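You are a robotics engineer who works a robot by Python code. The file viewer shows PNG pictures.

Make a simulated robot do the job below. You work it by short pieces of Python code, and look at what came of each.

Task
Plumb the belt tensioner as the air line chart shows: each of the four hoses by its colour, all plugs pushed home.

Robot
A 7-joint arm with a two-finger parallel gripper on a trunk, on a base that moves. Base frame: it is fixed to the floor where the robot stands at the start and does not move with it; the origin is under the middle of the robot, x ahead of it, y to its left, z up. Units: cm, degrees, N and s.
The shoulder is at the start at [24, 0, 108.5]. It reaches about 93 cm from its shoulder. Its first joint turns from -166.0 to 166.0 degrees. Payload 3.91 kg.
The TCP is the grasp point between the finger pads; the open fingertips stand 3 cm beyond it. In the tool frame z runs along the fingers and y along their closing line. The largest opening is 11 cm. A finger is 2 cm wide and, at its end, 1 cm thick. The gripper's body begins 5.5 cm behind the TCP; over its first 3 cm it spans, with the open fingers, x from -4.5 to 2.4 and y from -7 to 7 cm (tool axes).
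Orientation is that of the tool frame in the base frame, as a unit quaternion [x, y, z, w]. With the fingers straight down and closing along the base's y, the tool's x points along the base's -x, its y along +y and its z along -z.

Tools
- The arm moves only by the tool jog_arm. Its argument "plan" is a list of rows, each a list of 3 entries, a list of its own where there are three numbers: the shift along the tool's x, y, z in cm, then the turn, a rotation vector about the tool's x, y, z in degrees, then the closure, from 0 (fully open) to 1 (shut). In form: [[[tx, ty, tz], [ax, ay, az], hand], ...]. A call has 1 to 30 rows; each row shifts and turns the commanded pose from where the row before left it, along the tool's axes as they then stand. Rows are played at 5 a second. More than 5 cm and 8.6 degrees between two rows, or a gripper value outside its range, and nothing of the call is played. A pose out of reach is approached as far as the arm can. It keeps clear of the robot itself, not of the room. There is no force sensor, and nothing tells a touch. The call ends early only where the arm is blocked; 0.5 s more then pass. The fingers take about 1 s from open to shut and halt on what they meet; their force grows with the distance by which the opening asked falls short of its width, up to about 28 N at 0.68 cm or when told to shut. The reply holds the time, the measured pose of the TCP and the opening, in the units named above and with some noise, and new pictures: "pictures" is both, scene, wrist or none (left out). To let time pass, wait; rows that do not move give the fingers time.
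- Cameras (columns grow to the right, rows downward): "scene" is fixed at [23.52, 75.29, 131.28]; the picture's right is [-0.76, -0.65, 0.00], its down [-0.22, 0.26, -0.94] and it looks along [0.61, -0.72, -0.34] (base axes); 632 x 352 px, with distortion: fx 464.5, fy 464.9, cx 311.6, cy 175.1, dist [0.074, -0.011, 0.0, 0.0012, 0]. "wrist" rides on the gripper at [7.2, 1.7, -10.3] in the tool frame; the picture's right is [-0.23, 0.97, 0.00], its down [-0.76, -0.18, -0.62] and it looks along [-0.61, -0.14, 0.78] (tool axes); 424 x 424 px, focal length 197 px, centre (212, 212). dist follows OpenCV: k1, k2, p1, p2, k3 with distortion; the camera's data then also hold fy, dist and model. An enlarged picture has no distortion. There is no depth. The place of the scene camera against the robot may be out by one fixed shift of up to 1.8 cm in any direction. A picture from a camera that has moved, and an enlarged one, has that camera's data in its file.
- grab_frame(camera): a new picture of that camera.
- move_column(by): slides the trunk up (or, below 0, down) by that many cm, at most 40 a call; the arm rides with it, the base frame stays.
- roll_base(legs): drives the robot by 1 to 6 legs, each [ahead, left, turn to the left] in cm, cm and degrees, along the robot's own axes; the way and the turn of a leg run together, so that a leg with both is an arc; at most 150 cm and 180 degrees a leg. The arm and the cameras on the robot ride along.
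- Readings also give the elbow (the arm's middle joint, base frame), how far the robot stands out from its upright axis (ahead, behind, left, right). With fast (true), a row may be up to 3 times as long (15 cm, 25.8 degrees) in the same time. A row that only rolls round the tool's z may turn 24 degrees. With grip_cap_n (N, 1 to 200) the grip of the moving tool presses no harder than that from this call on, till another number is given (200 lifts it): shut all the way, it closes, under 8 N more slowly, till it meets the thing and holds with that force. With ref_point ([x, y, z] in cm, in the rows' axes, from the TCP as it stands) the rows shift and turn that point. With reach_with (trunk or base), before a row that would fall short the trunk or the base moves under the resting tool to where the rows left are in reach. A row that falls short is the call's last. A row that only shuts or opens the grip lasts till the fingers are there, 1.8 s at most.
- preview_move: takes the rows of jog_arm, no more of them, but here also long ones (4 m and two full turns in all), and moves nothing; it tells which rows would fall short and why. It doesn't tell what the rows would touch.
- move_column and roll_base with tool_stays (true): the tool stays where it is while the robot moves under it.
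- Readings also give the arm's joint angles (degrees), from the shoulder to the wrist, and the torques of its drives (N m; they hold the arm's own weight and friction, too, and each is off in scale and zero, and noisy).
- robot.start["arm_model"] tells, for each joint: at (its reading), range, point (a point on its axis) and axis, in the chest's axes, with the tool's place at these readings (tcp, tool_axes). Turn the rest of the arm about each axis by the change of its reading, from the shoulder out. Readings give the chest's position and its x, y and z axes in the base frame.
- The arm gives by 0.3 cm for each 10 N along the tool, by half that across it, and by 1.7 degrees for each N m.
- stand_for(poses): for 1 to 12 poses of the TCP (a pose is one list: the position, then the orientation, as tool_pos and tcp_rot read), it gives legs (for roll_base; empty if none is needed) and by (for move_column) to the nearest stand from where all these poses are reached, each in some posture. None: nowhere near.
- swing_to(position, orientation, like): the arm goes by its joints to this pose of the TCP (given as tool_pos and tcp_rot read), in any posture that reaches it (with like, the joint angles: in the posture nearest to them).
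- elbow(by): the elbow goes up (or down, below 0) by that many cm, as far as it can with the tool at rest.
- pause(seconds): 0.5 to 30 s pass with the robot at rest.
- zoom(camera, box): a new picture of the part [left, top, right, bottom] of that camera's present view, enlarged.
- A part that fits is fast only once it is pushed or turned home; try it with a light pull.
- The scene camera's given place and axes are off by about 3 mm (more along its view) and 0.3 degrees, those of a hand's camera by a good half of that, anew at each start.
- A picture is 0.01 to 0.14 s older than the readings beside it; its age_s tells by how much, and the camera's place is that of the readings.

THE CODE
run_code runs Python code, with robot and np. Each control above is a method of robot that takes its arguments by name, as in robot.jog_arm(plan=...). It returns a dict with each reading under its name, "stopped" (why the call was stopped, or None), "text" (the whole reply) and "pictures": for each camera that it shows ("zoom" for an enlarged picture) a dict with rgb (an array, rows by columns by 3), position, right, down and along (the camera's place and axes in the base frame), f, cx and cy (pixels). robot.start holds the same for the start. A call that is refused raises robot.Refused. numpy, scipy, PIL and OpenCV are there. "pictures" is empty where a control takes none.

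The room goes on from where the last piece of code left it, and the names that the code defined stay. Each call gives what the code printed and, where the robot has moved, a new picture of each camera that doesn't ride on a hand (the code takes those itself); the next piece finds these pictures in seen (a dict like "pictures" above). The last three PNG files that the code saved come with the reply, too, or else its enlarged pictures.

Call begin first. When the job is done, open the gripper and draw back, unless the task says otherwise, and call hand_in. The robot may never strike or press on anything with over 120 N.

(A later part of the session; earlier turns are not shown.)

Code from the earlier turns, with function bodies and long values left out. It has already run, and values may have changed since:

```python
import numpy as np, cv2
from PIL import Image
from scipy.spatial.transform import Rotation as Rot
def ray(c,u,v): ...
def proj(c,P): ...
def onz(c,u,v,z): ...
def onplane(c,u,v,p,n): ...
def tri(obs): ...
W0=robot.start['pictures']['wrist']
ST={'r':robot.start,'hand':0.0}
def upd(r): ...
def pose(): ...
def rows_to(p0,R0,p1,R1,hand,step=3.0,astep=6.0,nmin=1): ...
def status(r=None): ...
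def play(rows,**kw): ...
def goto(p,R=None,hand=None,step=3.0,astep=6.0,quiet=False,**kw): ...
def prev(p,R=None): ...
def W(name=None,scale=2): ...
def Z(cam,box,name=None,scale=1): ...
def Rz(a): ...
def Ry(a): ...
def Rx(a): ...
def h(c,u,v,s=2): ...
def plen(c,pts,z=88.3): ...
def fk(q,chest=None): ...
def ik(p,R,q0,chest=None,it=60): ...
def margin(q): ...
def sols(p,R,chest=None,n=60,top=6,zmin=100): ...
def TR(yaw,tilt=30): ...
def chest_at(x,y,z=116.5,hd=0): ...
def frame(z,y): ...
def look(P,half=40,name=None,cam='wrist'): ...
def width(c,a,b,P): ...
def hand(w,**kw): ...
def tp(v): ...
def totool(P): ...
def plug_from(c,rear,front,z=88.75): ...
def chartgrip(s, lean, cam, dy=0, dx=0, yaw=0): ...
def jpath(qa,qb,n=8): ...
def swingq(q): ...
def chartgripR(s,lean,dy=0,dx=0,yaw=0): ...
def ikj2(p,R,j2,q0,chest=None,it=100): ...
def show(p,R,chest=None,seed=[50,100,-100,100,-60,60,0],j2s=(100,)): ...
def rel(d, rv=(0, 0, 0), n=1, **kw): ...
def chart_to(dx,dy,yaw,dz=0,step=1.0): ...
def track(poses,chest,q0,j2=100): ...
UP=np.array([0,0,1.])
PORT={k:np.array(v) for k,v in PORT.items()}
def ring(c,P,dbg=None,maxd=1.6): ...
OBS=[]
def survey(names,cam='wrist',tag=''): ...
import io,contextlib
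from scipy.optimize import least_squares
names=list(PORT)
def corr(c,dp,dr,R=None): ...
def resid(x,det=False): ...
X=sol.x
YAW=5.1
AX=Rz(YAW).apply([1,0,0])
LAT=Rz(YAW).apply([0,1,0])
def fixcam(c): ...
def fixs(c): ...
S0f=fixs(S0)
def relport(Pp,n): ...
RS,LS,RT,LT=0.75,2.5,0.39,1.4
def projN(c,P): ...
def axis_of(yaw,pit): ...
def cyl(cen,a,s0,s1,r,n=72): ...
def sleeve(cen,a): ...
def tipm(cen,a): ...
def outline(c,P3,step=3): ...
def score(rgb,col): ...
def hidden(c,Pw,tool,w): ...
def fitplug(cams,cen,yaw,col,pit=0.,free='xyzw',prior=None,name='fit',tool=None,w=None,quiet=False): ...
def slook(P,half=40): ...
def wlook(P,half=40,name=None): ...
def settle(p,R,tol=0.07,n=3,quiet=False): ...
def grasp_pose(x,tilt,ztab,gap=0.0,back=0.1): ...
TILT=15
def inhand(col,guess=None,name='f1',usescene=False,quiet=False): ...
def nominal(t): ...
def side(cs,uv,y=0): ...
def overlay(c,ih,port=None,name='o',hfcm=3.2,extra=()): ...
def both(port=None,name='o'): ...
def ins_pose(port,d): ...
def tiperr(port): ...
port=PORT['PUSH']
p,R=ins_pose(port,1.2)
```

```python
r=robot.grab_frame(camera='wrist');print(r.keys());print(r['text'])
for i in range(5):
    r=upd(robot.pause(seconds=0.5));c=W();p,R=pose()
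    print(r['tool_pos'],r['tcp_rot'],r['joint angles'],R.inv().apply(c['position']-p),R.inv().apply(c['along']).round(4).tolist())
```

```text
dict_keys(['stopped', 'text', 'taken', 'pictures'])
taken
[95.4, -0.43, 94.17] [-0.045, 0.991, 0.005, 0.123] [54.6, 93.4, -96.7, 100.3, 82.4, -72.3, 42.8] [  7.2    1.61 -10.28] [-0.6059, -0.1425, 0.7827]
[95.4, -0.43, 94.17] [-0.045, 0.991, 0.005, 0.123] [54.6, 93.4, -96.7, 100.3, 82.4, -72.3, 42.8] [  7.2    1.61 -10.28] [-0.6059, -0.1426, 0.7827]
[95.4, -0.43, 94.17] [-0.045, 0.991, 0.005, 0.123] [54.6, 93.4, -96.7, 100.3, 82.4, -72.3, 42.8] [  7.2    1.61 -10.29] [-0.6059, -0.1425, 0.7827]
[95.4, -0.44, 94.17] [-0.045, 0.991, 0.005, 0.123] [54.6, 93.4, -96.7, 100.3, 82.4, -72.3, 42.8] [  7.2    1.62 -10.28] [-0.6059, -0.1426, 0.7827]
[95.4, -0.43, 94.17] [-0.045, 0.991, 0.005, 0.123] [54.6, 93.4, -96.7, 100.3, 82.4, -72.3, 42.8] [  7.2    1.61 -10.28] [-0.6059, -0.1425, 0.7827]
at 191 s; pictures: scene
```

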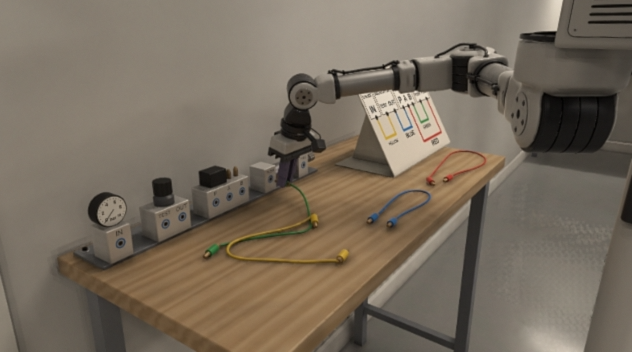

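```python
np.set_printoptions(precision=3)
seenp=[];L=[]
for o in OBS:
    if o['cam']=='wrist' and not any(np.allclose(o['p'],q) for q in seenp):
        seenp.append(o['p']);c=o['c'];Rc=Rot.from_matrix(np.array([c['right'],c['down'],c['along']]).T);T=o['R'].inv()*Rc
        L.append((o['R'].inv().apply(c['position']-o['p']),T))
Tm=Rot.concatenate([l[1] for l in L]).mean()
for l in L: print(l[0],np.degrees((l[1]*Tm.inv()).as_rotvec()))
print(np.mean([l[0] for l in L],0),Tm.as_matrix().T)
c=W0;R0=Rot.from_quat(robot.start['tcp_rot']);print(R0.inv().apply(c['position']-robot.start['tool_pos']))
# distance from the chest by the joints
p,Rm,_,_=fk(ST['r']['joint angles']);print(p,pose()[0])
np.set_printoptions(precision=2)
```

```text
[  7.397   1.655 -10.255] [-0.011 -0.057  0.09 ]
[  7.258   1.673 -10.309] [-0.015 -0.094  0.021]
[  7.314   1.585 -10.296] [-0.111  0.008 -0.027]
[  7.318   1.737 -10.402] [-0.066  0.086 -0.194]
[  7.258   1.571 -10.268] [-0.027  0.086  0.005]
[  7.232   1.845 -10.383] [ 0.067 -0.001 -0.029]
[  7.025   1.717 -10.303] [0.115 0.024 0.11 ]
[  7.434   1.679 -10.311] [-0.072 -0.054 -0.084]
[  7.176   1.598 -10.327] [0.12  0.002 0.107]
[  7.268   1.673 -10.317] [[-0.228  0.974  0.001]
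 [-0.762 -0.178 -0.623]
 [-0.607 -0.143  0.782]]
[  7.18   1.64 -10.32]
[95.356 -0.504 94.355] [95.4  -0.43 94.17]
at 191 s; pictures: none, as the robot has not moved
```

```python
MP=np.array([7.24,1.68,-10.31])+X[24:27];MR=Rot.from_rotvec(np.radians(X[27:30]))*Tm
def cam_at(c,p,R):
    c=dict(c);M=(R*MR).as_matrix();c['position']=p+R.apply(MP);c['right'],c['down'],c['along']=M[:,0],M[:,1],M[:,2];return c
def tool_from(c):
    R=Rot.from_matrix(np.array([c['right'],c['down'],c['along']]).T)*MR.inv();return c['position']-R.apply(MP),R
def locate(skip=(),verbose=True):
    c0=fixcam(W());p0,R0=tool_from(c0);pr,Rr=pose();p0=(p0+pr)/2;ob=[]
    cand=[]
    for n in names:
        if n in skip: continue
        u,v=proj(c0,PORT[n])
        if 14<u<410 and 14<v<262: cand.append((np.linalg.norm(PORT[n]-pr),n,u,v))
    for _,n,u,v in sorted(cand)[:5]:
        hf=35;u=np.clip(u,hf,424-hf);v=np.clip(v,hf,424-hf);c=cam_at(Z('wrist',[u-hf,v-hf,u+hf,v+hf]),p0,R0)
        b=ring(c,PORT[n],maxd=0.8)
        if b is not None and b[2]<0.02: ob.append((n,c,b[0],b[1],np.linalg.norm(PORT[n]-c['position'])))
    def res(x):
        R=Rot.from_rotvec(np.radians(x[3:]))*R0;p=p0+x[:3];r=list(x[:3]/0.12)+list(x[3:]/0.12)
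        for n,c,uv,rad,dist in ob:
            cc=cam_at(c,p,R);r+=list((proj(cc,PORT[n])-uv)*((PORT[n]-cc['position'])@cc['along'])/c['f']/0.015)
        return np.array(r)
    so=least_squares(res,np.zeros(6));p,R=p0+so.x[:3],Rot.from_rotvec(np.radians(so.x[3:]))*R0
    if verbose: print('rings',[(o[0],round(o[3],3)) for o in ob],'res',(so.fun[6:]*0.015).round(2),'vis-read',p-pr)
    ST['vis']=(p,R);return p,R
def tiperr(port,pr=None):
    p,R=pr or ST['vis'];ih=ST['ih'];d=p+R.apply(ih[0]+ih[1]*(LS/2+LT))-port;a=R.apply(ih[1])
    print('  tip rel port: along %.2f lat %.2f up %.2f | yaw %.1f pitch %.1f'%(d@AX,d@LAT,d[2],np.degrees(np.arcsin(a@LAT)),np.degrees(np.arcsin(a[2]))));return np.array([d@AX,d@LAT,d[2]])
def overlay(c,pr,ih,port=None,hfcm=3.0):
    p,R=pr;cen=p+R.apply(ih[0]);a=R.apply(ih[1])
    im=cv2.resize(c['rgb'],None,fx=3,fy=3,interpolation=cv2.INTER_CUBIC).copy()
    im=(255*(im/255.)**0.75).astype(np.uint8)
    def poly(uv,colr,closed=True): cv2.polylines(im,[((np.array(uv)*3+1)*16).astype(np.int32)],closed,colr,1,cv2.LINE_AA,4)
    for m in (sleeve(cen,a),tipm(cen,a),cyl(cen,a,-LS/2-0.9,-LS/2-0.9,0.6)[:72]): poly(cv2.convexHull(projN(c,m).astype(np.float32)),(255,255,255))
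    if port is not None:
        poly(projN(c,cyl(port,AX,0,0,0.92)[:72]),(255,0,0))
        q=cen+a*((port-cen)@AX)/(a@AX);poly(projN(c,cyl(q,AX,0,0,0.39)[:72]),(0,255,0))
    u,v=projN(c,[cen+a*0.9])[0]*3;sc=3*c['f']/((cen-c['position'])@c['along']);hf=int(hfcm*sc)
    return cv2.resize(cv2.getRectSubPix(im,(2*hf,2*hf),(float(u),float(v))),(760,760),interpolation=cv2.INTER_CUBIC)
def both(port=None,name='o',pr=None,hfcm=3.0):
    pr=pr or ST['vis'];ih=ST['ih'];cw=cam_at(Z('wrist',[172,152,252,232]),*pr);cs=slook(tp(ih[0]+ih[1]),36)
    Image.fromarray(np.hstack([overlay(cw,pr,ih,port,hfcm),overlay(cs,pr,ih,port,hfcm)])).save(name+'.png');return cw,cs
locate(skip=['PUSH']);tiperr(port);cw,cs=both(port)
```

```text
rings [('B', np.float64(0.935)), ('PULL', np.float64(0.938)), ('A', np.float64(0.935))] res [-0.01 -0.    0.    0.    0.01 -0.  ] vis-read [-0.12 -0.04  0.09]
  tip rel port: along -1.35 lat 0.05 up -0.06 | yaw 0.2 pitch -0.0
at 191 s; pictures: o.png
```

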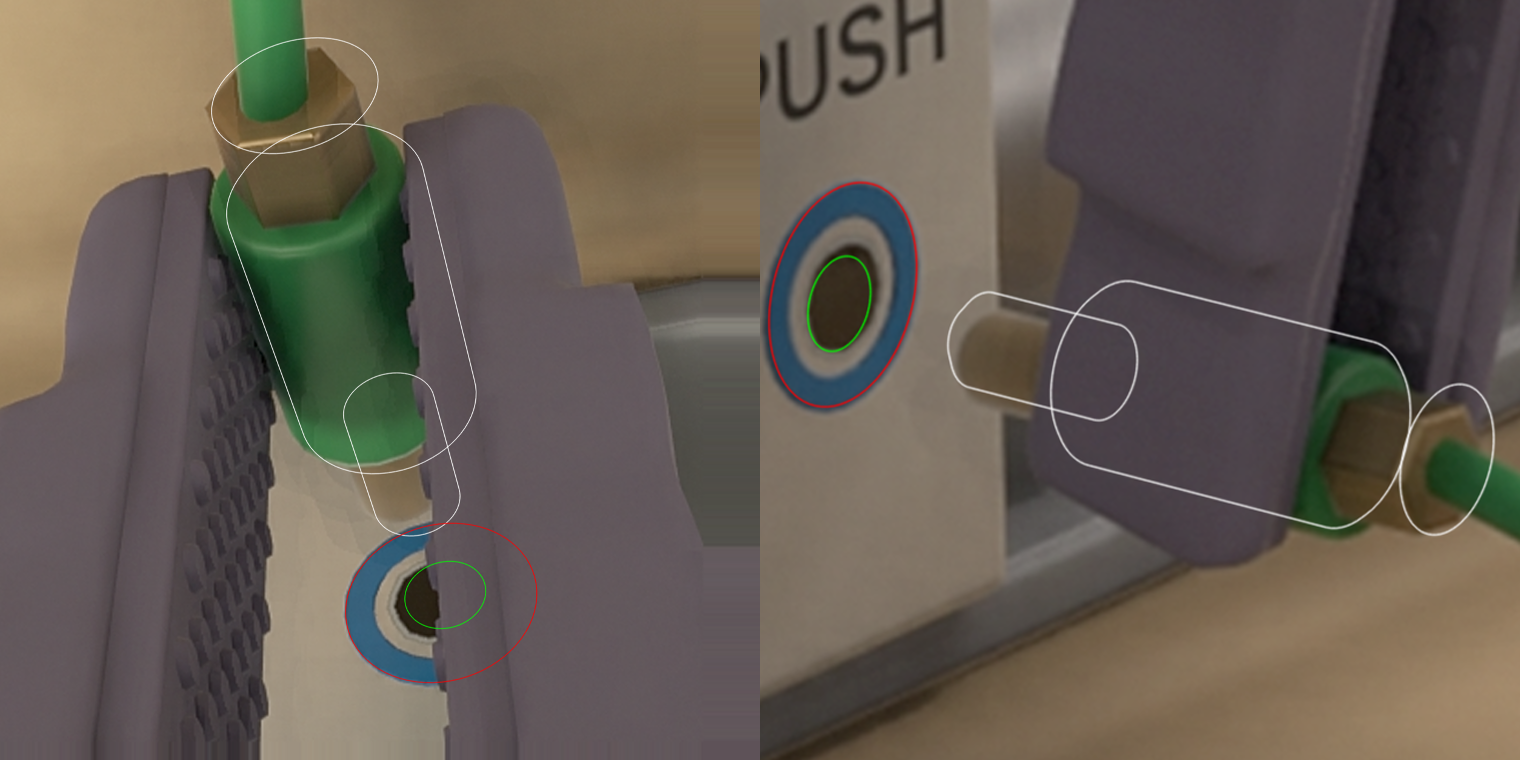

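```python
def nudge(al=0,lat=0,up=0,pit=0):
    R=ST['vis'][1];c,a=ST['ih'];ST['ih']=(c+R.inv().apply(al*AX+lat*LAT+up*UP),Rot.from_rotvec(np.radians([0,pit,0])).inv().apply(a) if pit else a)
nudge(0,-0.12,-0.14);print(ST['ih'])
tiperr(port);cw,cs=both(port)
```

```text
(array([-0.26, -0.12,  2.56]), array([-0.97,  0.  ,  0.24]))
  tip rel port: along -1.35 lat -0.07 up -0.20 | yaw 0.2 pitch -0.0
at 191 s; pictures: o.png
```

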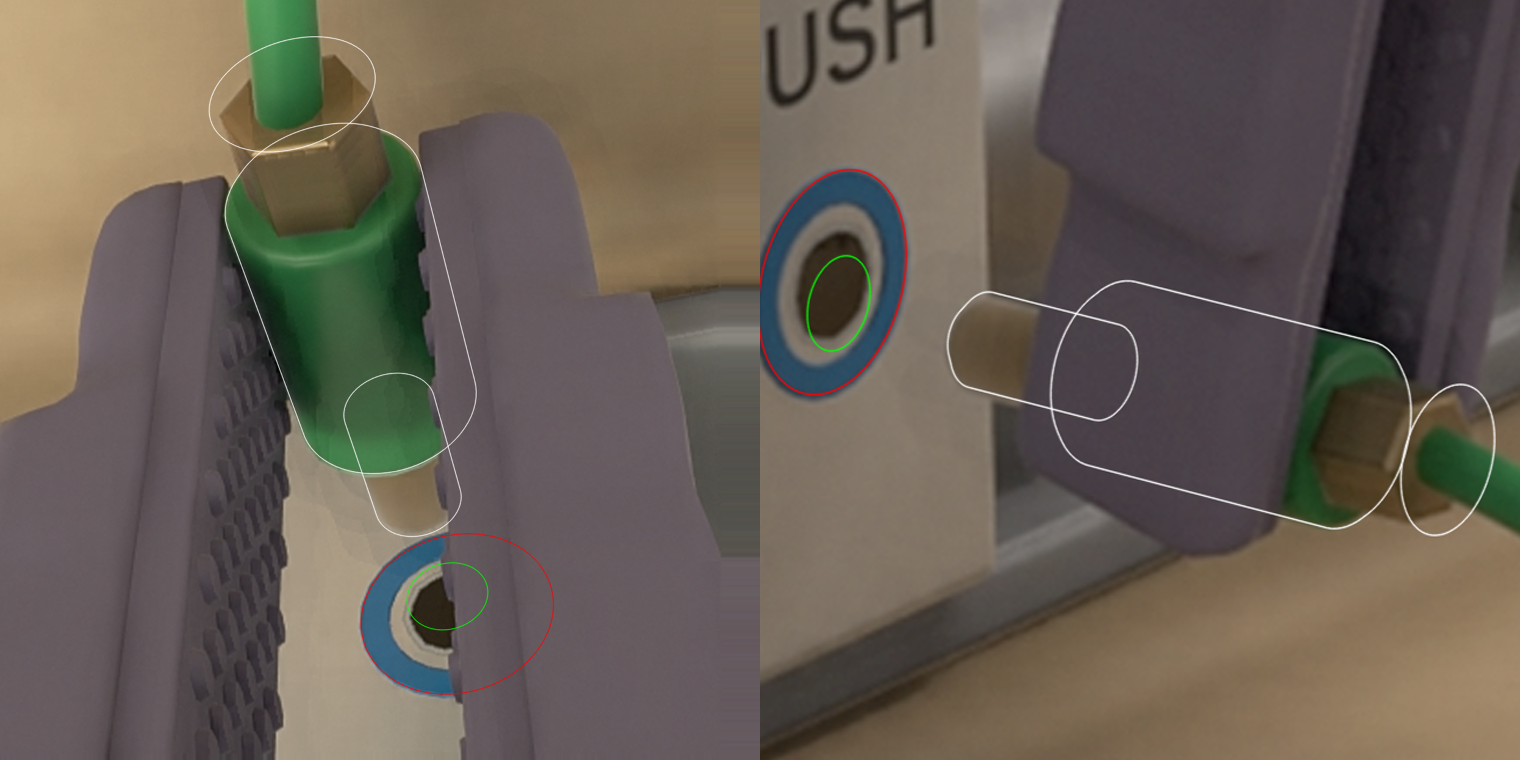

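```python
def step_to(pn,d,gain=0.8,verbose=False,n=2):
    e=tiperr_q(PORT[pn]);mv=(d-e[0])*AX-gain*e[1]*LAT-gain*e[2]*UP
    r=rel(mv,n=n)
    if r['stopped']: print('STOPPED',r['stopped'])
    upd(robot.pause(seconds=0.5));locate(skip=[pn]+PLUGGED,verbose=verbose);print('aim %.2f'%d,end='');e=tiperr(PORT[pn]);return e
def tiperr_q(port):
    with contextlib.redirect_stdout(io.StringIO()): return tiperr(port)
PLUGGED=[]
for d in (-1.0,-0.7,-0.45,-0.25): e=step_to('PUSH',d)
cw,cs=both(port);print(ST['r']['joint torques'])
```

```text
aim -1.00  tip rel port: along -0.96 lat -0.01 up -0.07 | yaw 0.3 pitch 0.1
aim -0.70  tip rel port: along -0.75 lat 0.03 up -0.03 | yaw 0.3 pitch 0.1
aim -0.45  tip rel port: along -0.49 lat 0.04 up 0.05 | yaw 0.2 pitch 0.1
aim -0.25  tip rel port: along -0.23 lat 0.03 up 0.03 | yaw 0.3 pitch 0.1
[0.06, 18.39, 8.85, -0.73, -0.13, 0.2, 0.03]
at 197 s; pictures: scene, o.png
```

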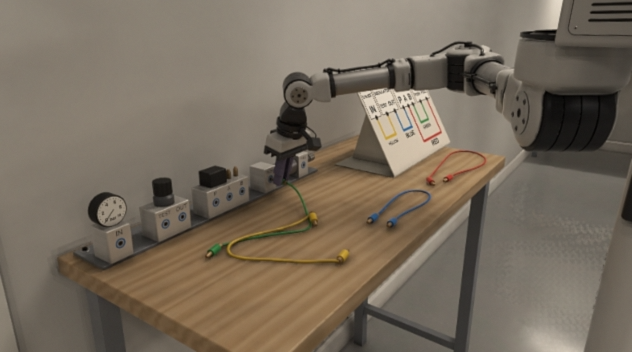

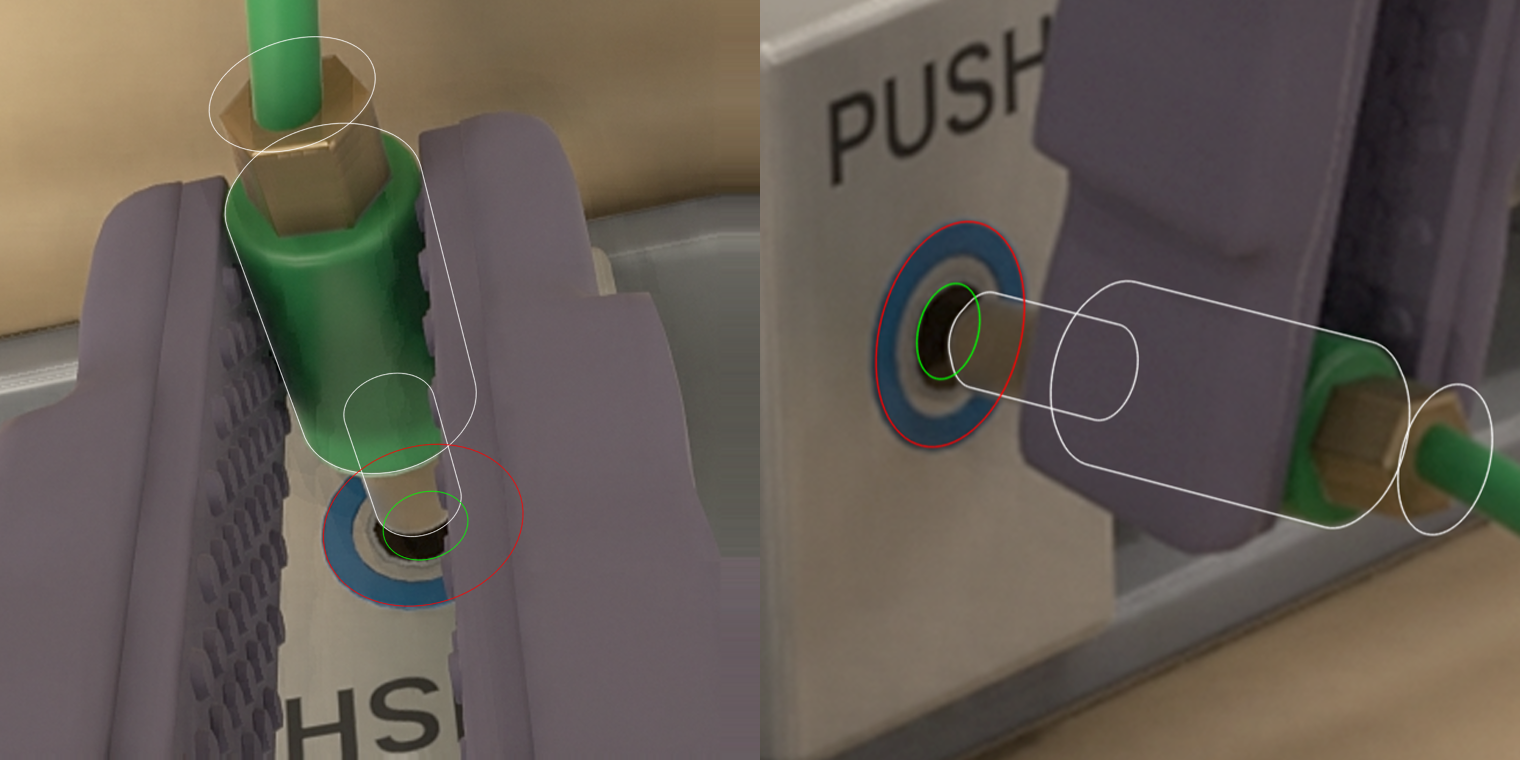

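```python
for d in (0.1,0.4,0.7):
    e=step_to('PUSH',d,gain=0.5);print('   ',ST['r']['joint torques'])
    if d-e[0]>0.25: break
cw,cs=both(port)
```

```text
aim 0.10  tip rel port: along 0.10 lat -0.00 up -0.02 | yaw 0.3 pitch 0.0
    [0.06, 18.4, 8.94, -1.0, -0.14, 0.19, 0.02]
aim 0.40  tip rel port: along 0.36 lat 0.02 up 0.04 | yaw 0.4 pitch -0.3
    [0.07, 18.89, 9.35, -1.71, -0.63, 0.59, 0.05]
aim 0.70  tip rel port: along 0.63 lat 0.03 up 0.04 | yaw 0.4 pitch -0.0
    [0.0, 18.37, 8.63, -1.87, -0.62, 0.62, 0.07]
at 201 s; pictures: scene, o.png
```

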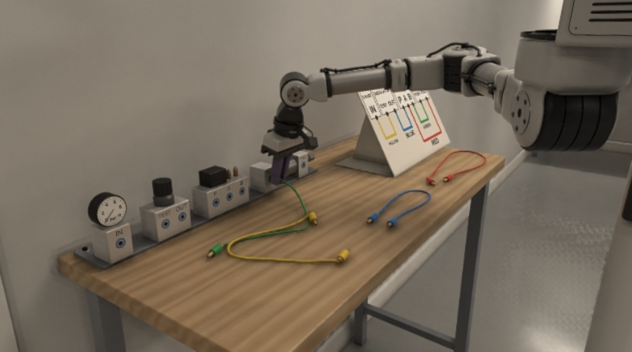

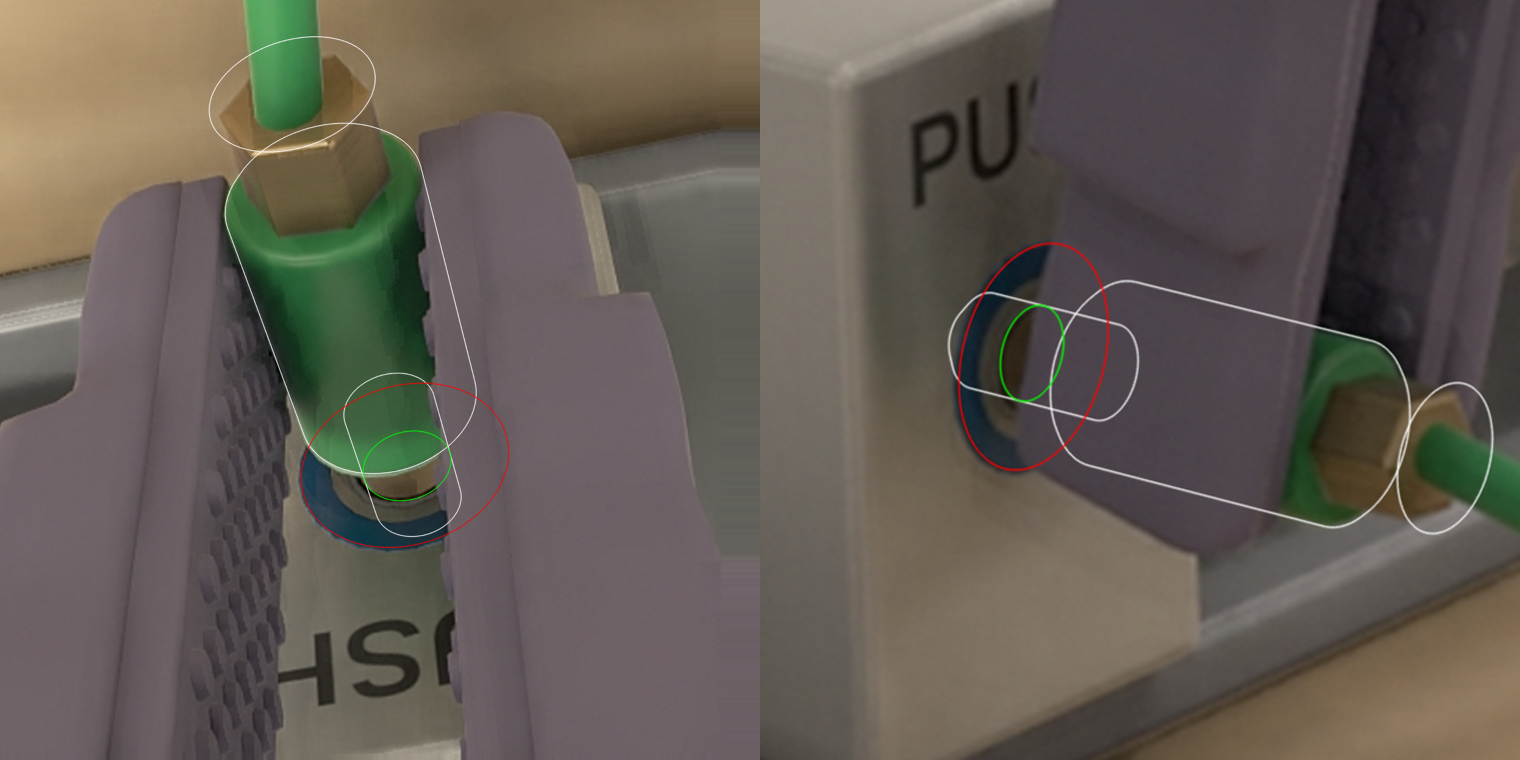

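```python
TQ0=np.array([0.06,18.39,8.85,-0.73,-0.13,0.2,0.03])
def force(t0=None):
    t0=TQ0 if t0 is None else t0
    r=ST['r'];pp,Rm,pts,axs=fk(r['joint angles']);Pc=pp+Rm@ST['ih'][0]
    J=np.cross(axs,Pc-pts)/100;dt=np.array(r['joint torques'])-t0;w=1/np.array([0.5,0.8,0.8,0.4,0.1,0.1,0.1])
    F=np.linalg.lstsq(np.vstack([J*w[:,None],np.eye(3)/30]),np.r_[dt*w,0,0,0],rcond=None)[0]
    return np.array([F@AX,F@LAT,F[2]])
print(force())
for d in (0.9,1.15,1.35):
    e=step_to('PUSH',d,gain=0.3);F=force();print('    F',F,ST['r']['joint torques'])
    if F[0]>18: break
cw,cs=both(port)
```

```text
[ 3.49 -0.57 -1.87]
aim 0.90  tip rel port: along 0.81 lat 0.03 up 0.04 | yaw 0.4 pitch -0.3
    F [ 6.94 -0.87 -2.13] [0.07, 18.84, 9.11, -2.69, -1.13, 1.17, 0.06]
aim 1.15  tip rel port: along 0.95 lat 0.03 up 0.04 | yaw 0.4 pitch -0.7
    F [12.68 -0.35 -1.86] [-0.63, 19.84, 10.35, -3.87, -1.81, 2.27, 0.06]
aim 1.35  tip rel port: along 1.35 lat 0.04 up 0.02 | yaw 0.3 pitch -0.5
    F [11.2  -0.61 -1.7 ] [-0.24, 19.76, 10.02, -3.55, -1.65, 2.0, 0.06]
at 205 s; pictures: scene, o.png
```

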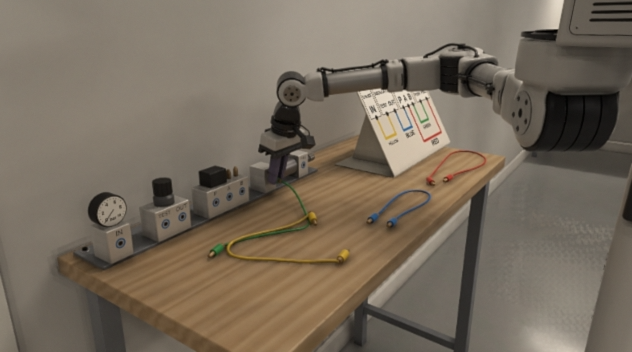

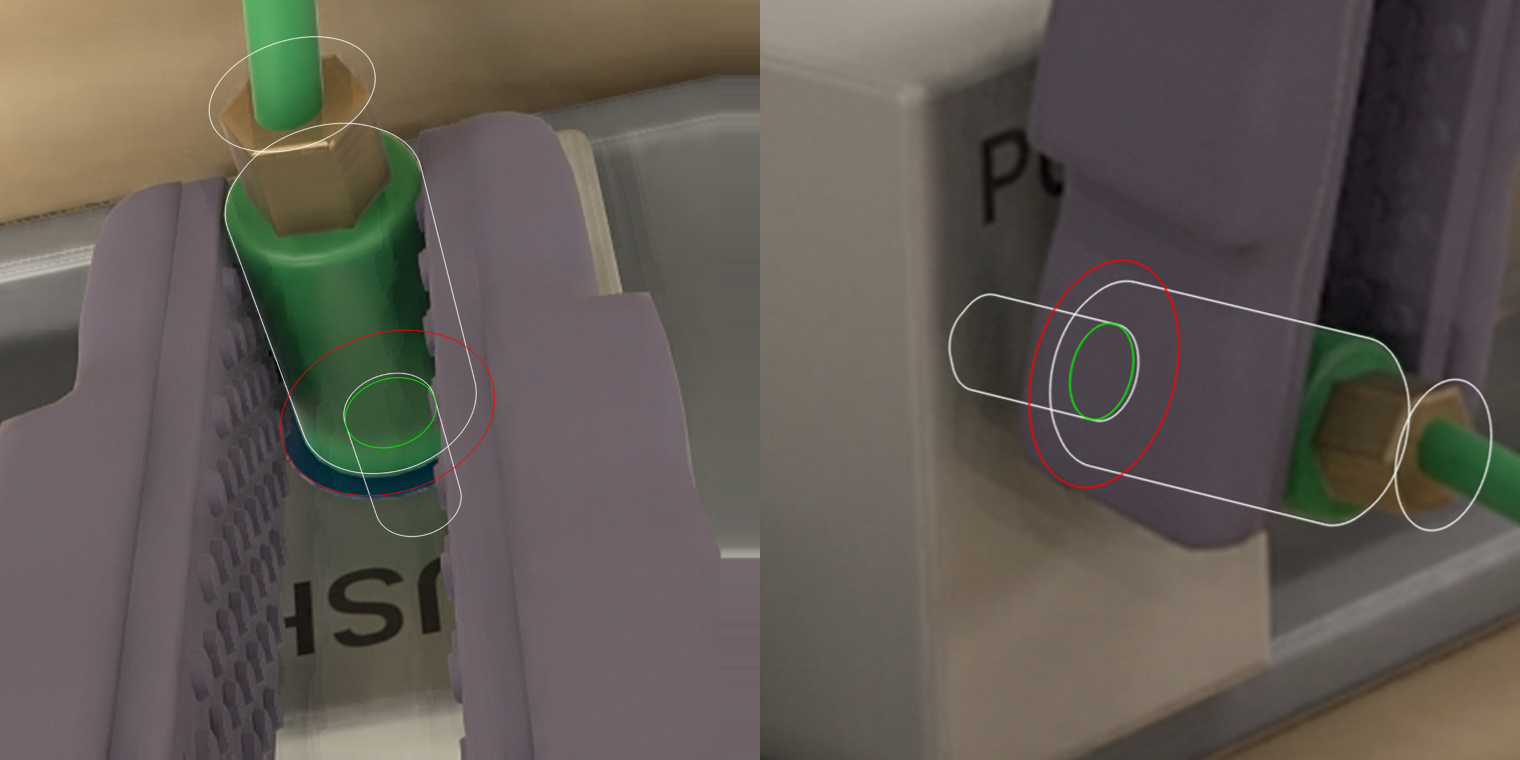

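```python
def push(pn,dd):
    r=rel(dd*AX,n=2);upd(robot.pause(seconds=0.5));locate(skip=[pn]+PLUGGED,verbose=False);print('cmd %+.2f'%dd,end='');e=tiperr(PORT[pn]);F=force();print('    F',F);return e,F
e,F=push('PUSH',0.2)
if F[0]<17: e,F=push('PUSH',0.2)
cw,cs=both(port,'o0')
for i in range(6):
    e,F=push('PUSH',-0.2)
    if F[0]<-4: break
cw,cs=both(port)
```

```text
cmd +0.20  tip rel port: along 1.41 lat 0.04 up 0.02 | yaw 0.3 pitch -0.7
    F [13.98 -0.03 -1.82]
cmd +0.20  tip rel port: along 1.44 lat 0.04 up -0.01 | yaw 0.3 pitch -1.2
    F [21.97 -0.36 -1.78]
cmd -0.20  tip rel port: along 1.44 lat 0.04 up -0.01 | yaw 0.3 pitch -1.0
    F [18.62  0.08 -1.93]
cmd -0.20  tip rel port: along 1.44 lat 0.04 up -0.01 | yaw 0.2 pitch -0.5
    F [10.76  0.18 -1.54]
cmd -0.20  tip rel port: along 1.45 lat 0.04 up -0.01 | yaw 0.2 pitch -0.2
    F [ 5.16 -1.07 -1.45]
cmd -0.20  tip rel port: along 1.44 lat 0.04 up -0.00 | yaw 0.2 pitch 0.0
    F [ 1.72 -1.29 -1.42]
cmd -0.20  tip rel port: along 1.44 lat 0.03 up 0.01 | yaw 0.4 pitch 0.5
    F [-4.39 -2.3  -1.3 ]
at 212 s; pictures: scene, o0.png, o.png
```

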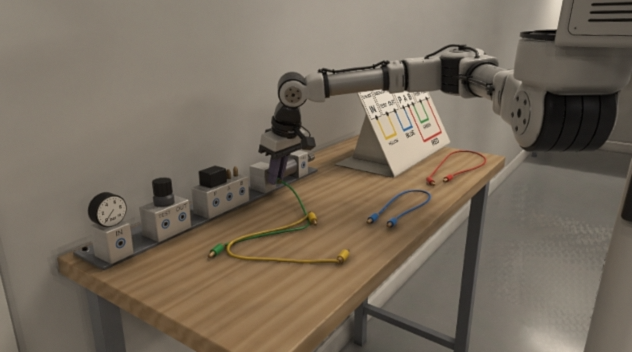

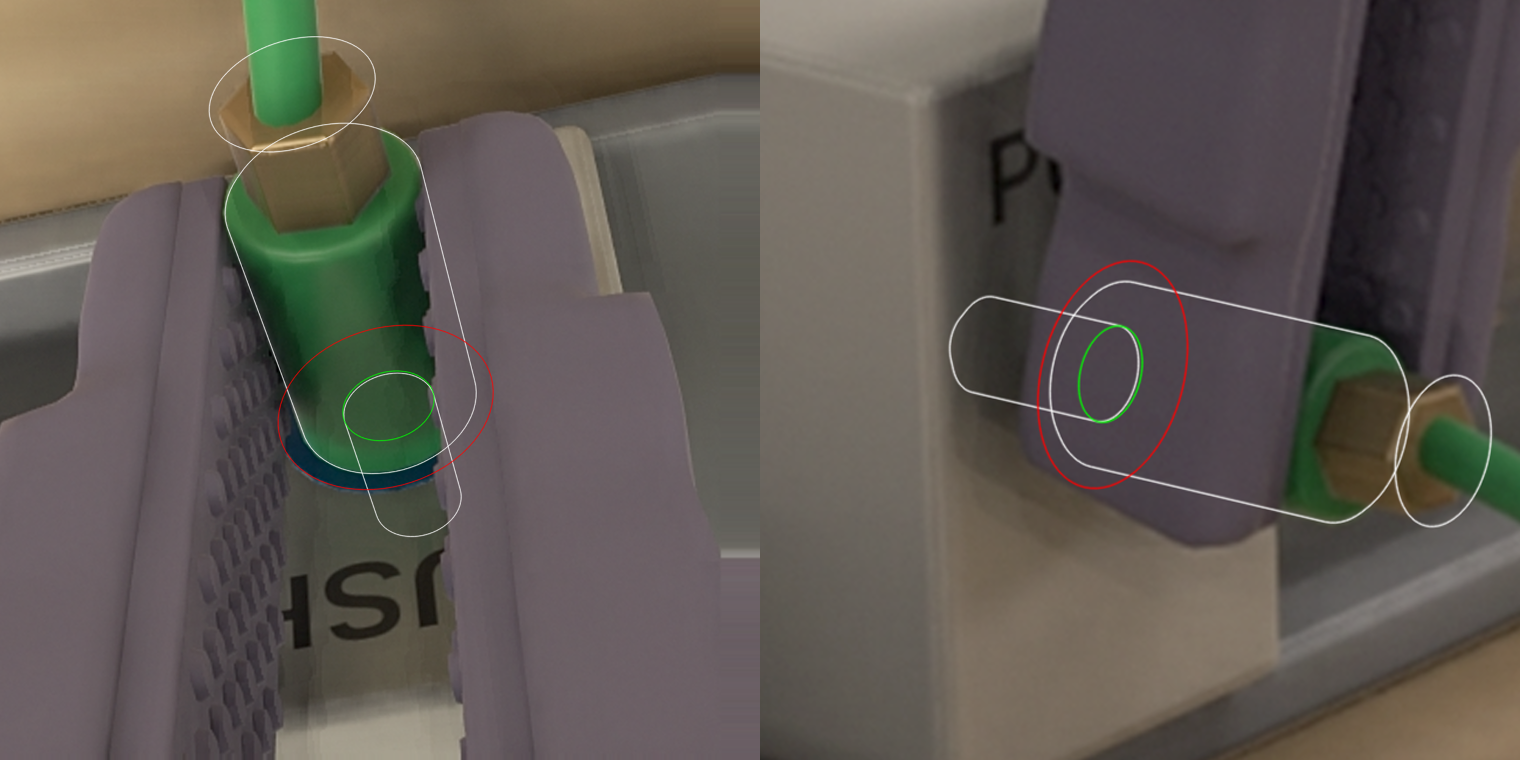

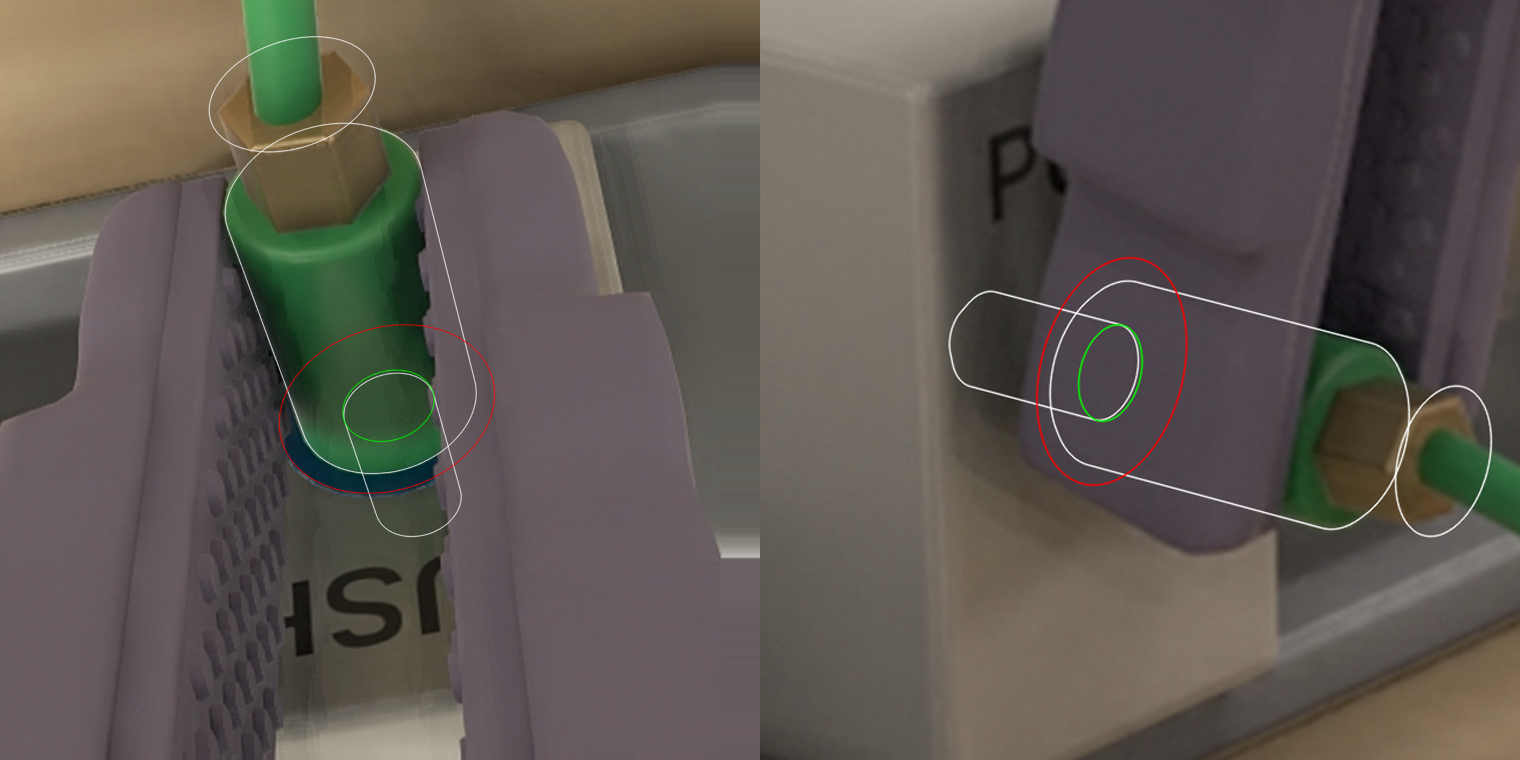

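```python
def release():
    hand(2.8);R=pose()[1]
    r=rel(-3*R.apply([0,0,1]),n=3);r=rel(-3*AX+3*UP,n=2);status(r)
rel(0.15*AX);release();PLUGGED=['PUSH']
look(PORT['PUSH'],30,'s1',cam='scene')
goto([80,14,110],TR(0,5))
Wy=fixcam(W('w'))
```

```text
t 215.0 pos [94.43, -0.68, 100.29] q [-0.042, 0.992, 0.002, 0.123] open 2.86 J [56.3, 98.1, -91.9, 102.3, 87.8, -76.2, 42.7] elb [61.91, -24.8, 121.81] stopped None
t 217.1 pos [79.79, 13.94, 109.99] q [-0.004, 0.999, 0.0, 0.046] open 2.86 J [48.0, 109.1, -79.2, 119.0, 106.9, -88.2, 72.8] elb [64.57, -19.46, 129.36] stopped None
at 217 s; pictures: scene, s1.png, w.png
```

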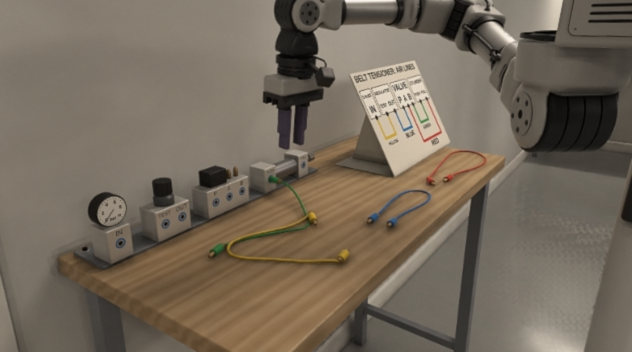

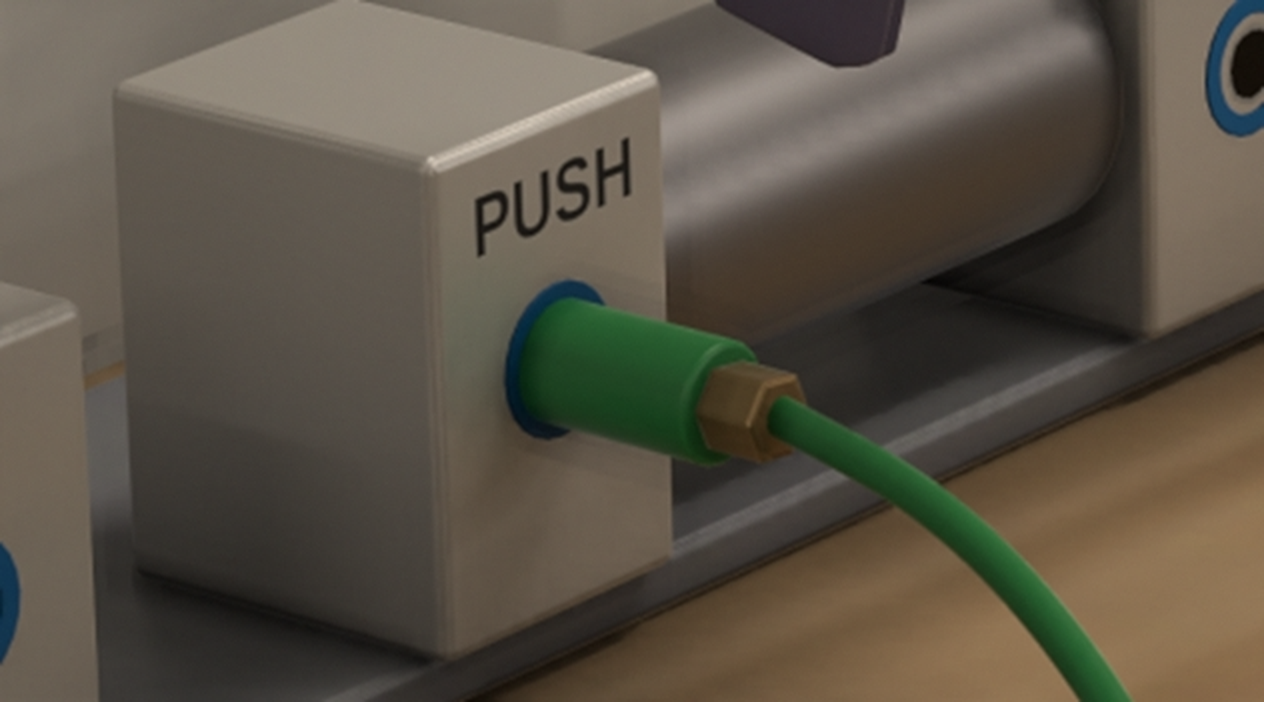

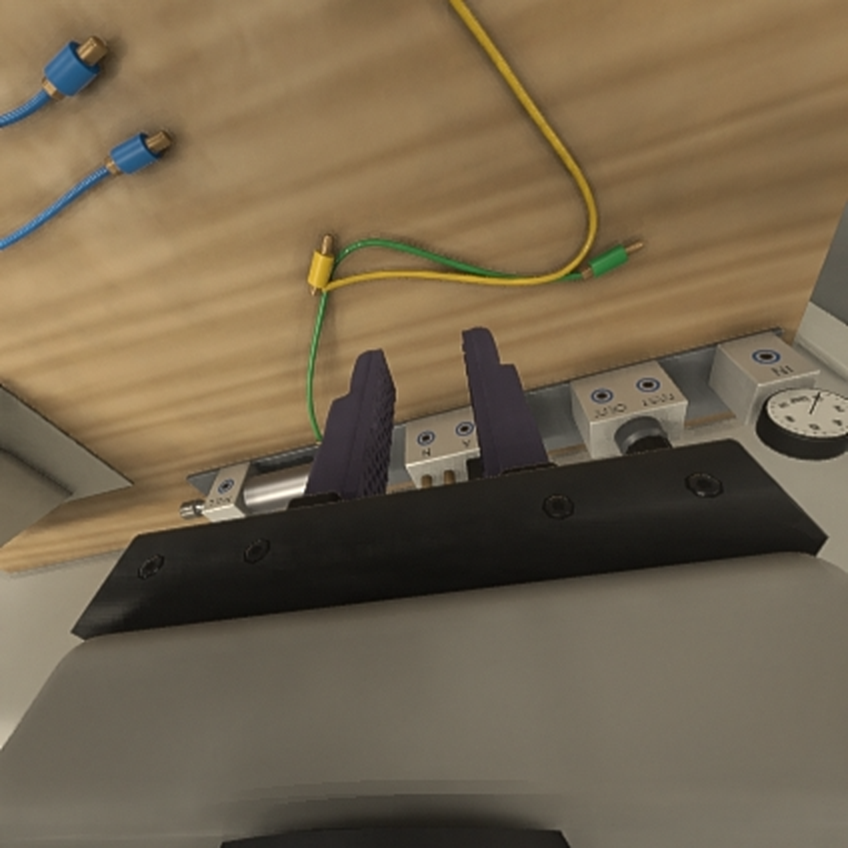

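```python
for n,uv in dict(y1rear=(319,287),y1front=(323,253),y1tip=(329,236),g2rear=(594,269),g2front=(624,253),apex=(595,225),gapex=(365,242)).items(): print(n,onz(*h(Wy,*uv),88.8))
Zy=fixcam(Z('wrist',[135,100,205,170],'z',2))
look([77,14,89],75,'s1',cam='scene')
print(onz(S0f,344,255,88.8))
```

```text
y1rear [83.25  4.84 88.8 ]
y1front [80.81  6.2  88.8 ]
y1tip [79.76  7.12 88.8 ]
g2rear [86.96 26.71 88.8 ]
g2front [86.2  28.93 88.8 ]
apex [83.54 26.55 88.8 ]
gapex [80.78  9.58 88.8 ]
[67.61 13.62 88.8 ]
at 217 s; pictures: z.png, s1.png
```

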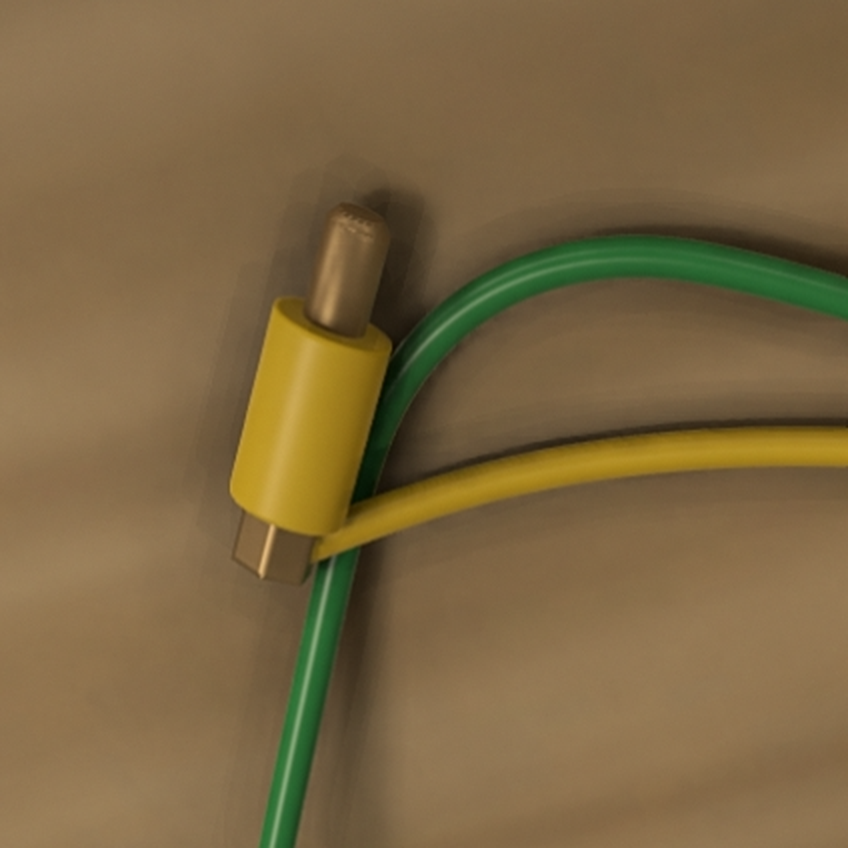

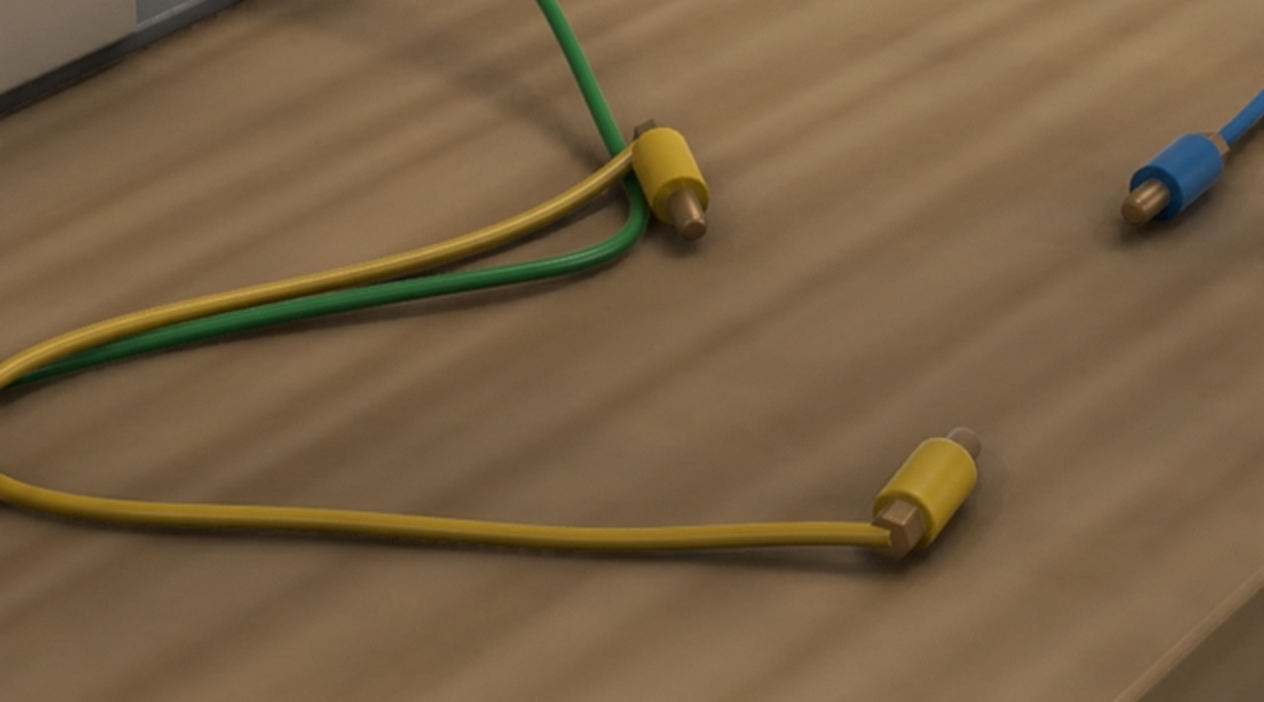

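```python
for base in [(15,3),(12,18)]:
    ch=chest_at(*base);print(base)
    track([([80,14,110],TR(0,5)),([67.5,14.5,91],TR(-75,15)),([62,46,112],TR(0,15)),([92,40,94],TR(5,15)),([86,27,91],TR(109,15)),([95,9.6,94],TR(5,15))],ch,ST['r']['joint angles'])
r=upd(robot.roll_base(legs=[[-3,15,0]]));status(r);print(r['robot x, y, heading'])
if not r['stopped']:
    r=prev([68,14,100],TR(-70,10))
    if 'every row' in r['text']:
        goto([68,14,100],TR(-70,10),astep=8)
        Zy=wlook([67.6,13.6,88.8],50,'z')
```

```text
(15, 3)
    [ 80.  14. 110.] m17 [ 45. 100. -74. 118. 102. -98.  75.] elbow [ 66. -20. 124.]
    [68. 14. 91.] m-6 [  35.  100. -105.  138.   85.  -88.  178.] elbow [ 70. -15. 122.]
    [ 62.  46. 112.] m6 [ -13.  100.  -75.  106.   91. -109.  119.] elbow [ 73.  15. 124.]
    [92. 40. 94.] m24 [   0.  100. -107.   79.   89.  -71.   75.] elbow [ 75.   6. 122.]
    [86. 27. 91.] m24 [  25.  100. -107.   98.  109.  -60.  -43.] elbow [ 73.  -9. 122.]
    [95. 10. 94.] m24 [  42.  100. -102.  101.   85.  -67.   56.] elbow [ 68. -18. 122.]
(12, 18)
    [ 80.  14. 110.] m19 [ 64. 100. -75. 115. 102. -96.  53.] elbow [ 54. -12. 124.]
    [68. 14. 91.] m6 [  65.  100. -105.  141.   77.  -86.  152.] elbow [ 54. -13. 122.]
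    [ 62.  46. 112.] m8 [  12.  100.  -68.  128.   98. -107.  116.] elbow [ 71.  14. 124.]
    [92. 40. 94.] m24 [  21.  100. -104.   92.   86.  -70.   67.] elbow [ 70.   8. 122.]
    [86. 27. 91.] m24 [  42.  100. -107.   99.  111.  -64.  -61.] elbow [ 65.  -4. 122.]
    [95. 10. 94.] m24 [  54.  100. -104.   93.   91.  -63.   35.] elbow [ 59.  -9. 122.]
t 219.0 pos [76.73, 28.72, 110.1] q [-0.004, 0.999, 0.001, 0.046] open 2.86 J [48.0, 109.1, -79.2, 118.9, 106.9, -88.2, 72.8] elb [61.3, -4.71, 129.17] stopped None
[11.97, 17.62, 0.7]
every row is in reach
t 221.9 pos [67.98, 14.08, 100.22] q [0.572, 0.816, -0.05, 0.07] open 2.86 J [72.7, 106.6, -89.0, 140.2, 94.9, -85.3, 137.9] elb [49.74, -13.82, 127.42] stopped None
at 222 s; pictures: scene, z.png
```

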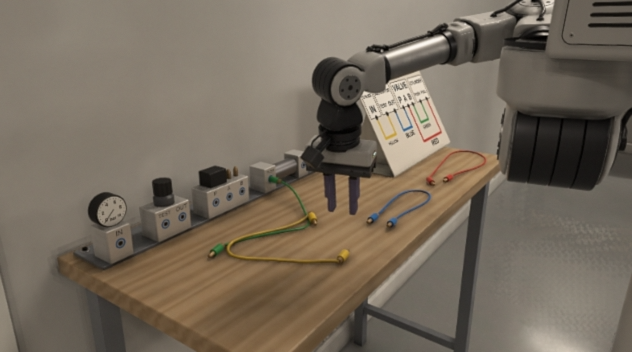

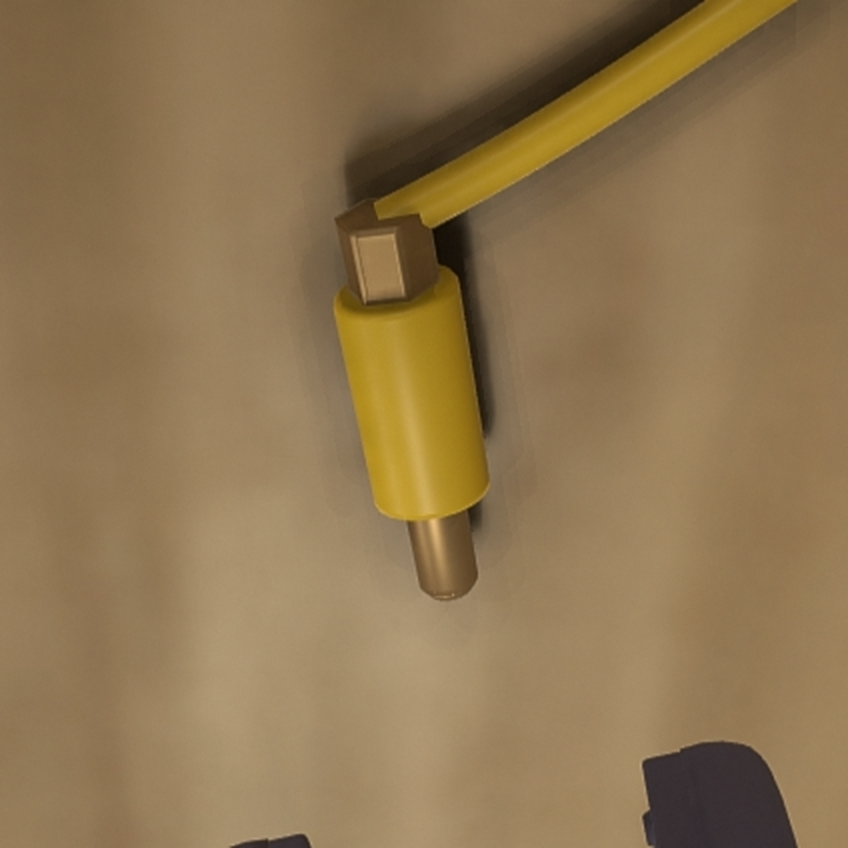

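```python
MP=MP+np.array([0,0.12,0])
def see_plug(x,col,name=None,free='xyzw',half=40):
    pr=pose();c=cam_at(look(x[:3],half),*pr)
    return fitplug([c],x[:3],x[3],col,free=free,name=name,quiet=True)
def approach(x,col,tilt=15,want=(-0.2,0,2.52),w=2.9):
    if abs(ST['r']['opening']-w)>0.3: hand(w)
    want=np.array(want);R=TR(x[3],tilt)
    r=goto(x[:3]-R.apply(want)+[0,0,3],R,step=2,quiet=True)
    if r['stopped']: return None
    for hgt in (0.9,0.25,0,0,0):
        upd(robot.pause(seconds=0.5));x=see_plug(x,col,'f1');p,R=pose();e=x[:3]-R.apply(want)-p
        dy=(x[3]-np.degrees(np.arctan2(-R.as_matrix()[1,0],-R.as_matrix()[0,0]))+180)%360-180
        print('plug',x[:4],'in tool',totool(x[:3]),'to go',e,'dyaw %.1f'%dy)
        if hgt==0 and abs(e[2])<0.07 and np.linalg.norm(e[:2])<0.14: break
        if np.linalg.norm(e[:2])>1.0: print('too far off');return None
        r=rel((e+[0,0,hgt])*(1 if hgt else 0.8),(0,0,dy if hgt else 0),n=3)
        if r['stopped']: print(r['stopped']);return None
    else:
        upd(robot.pause(seconds=0.5));x=see_plug(x,col,'f1')
    p,R=pose();c=totool(x[:3]);a=R.inv().apply(axis_of(x[3],0));a[1]=0;a/=np.linalg.norm(a);c[1]=0
    ST['ih']=(c,a);print('expected in hand',c,'tilt %.1f'%np.degrees(np.arctan2(a[2],-a[0])));status();return x
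c,yw=plug_from(Zy,(396,292),(432,497),88.85)
Y2=approach(np.r_[c,yw,0],'y')
look(Y2[:3],40,'s1',cam='scene');
```

```text
rear [66.95 15.26 88.85] front [67.6  12.83 88.85] len 2.52 yaw -74.8
plug [ 67.38  14.06  88.7  -74.57] in tool [0.62 0.2  5.53] to go [ 0.2   0.06 -3.12] dyaw 0.2
plug [ 67.54  14.02  88.66 -74.63] in tool [-0.04 -0.1   3.39] to go [-0.07 -0.09 -0.88] dyaw 0.1
plug [ 67.42  14.12  88.82 -74.67] in tool [-0.13  0.01  2.74] to go [ 0.01  0.01 -0.23] dyaw -0.3
plug [ 67.38  14.11  88.65 -74.74] in tool [-0.17  0.01  2.66] to go [ 0.01 -0.01 -0.14] dyaw -0.4
plug [ 67.36  14.02  88.73 -74.78] in tool [-0.16  0.02  2.51] to go [ 0.01  0.04 -0.  ] dyaw -0.4
expected in hand [-0.16  0.    2.51] tilt 15.2
t 229.1 pos [67.12, 14.8, 91.11] q [0.599, 0.79, -0.08, 0.105] open 2.86 J [63.4, 102.6, -107.1, 141.3, 77.4, -83.2, 153.5] elb [55.09, -12.07, 123.7] stopped None
at 229 s; pictures: scene, f1.png, s1.png
```

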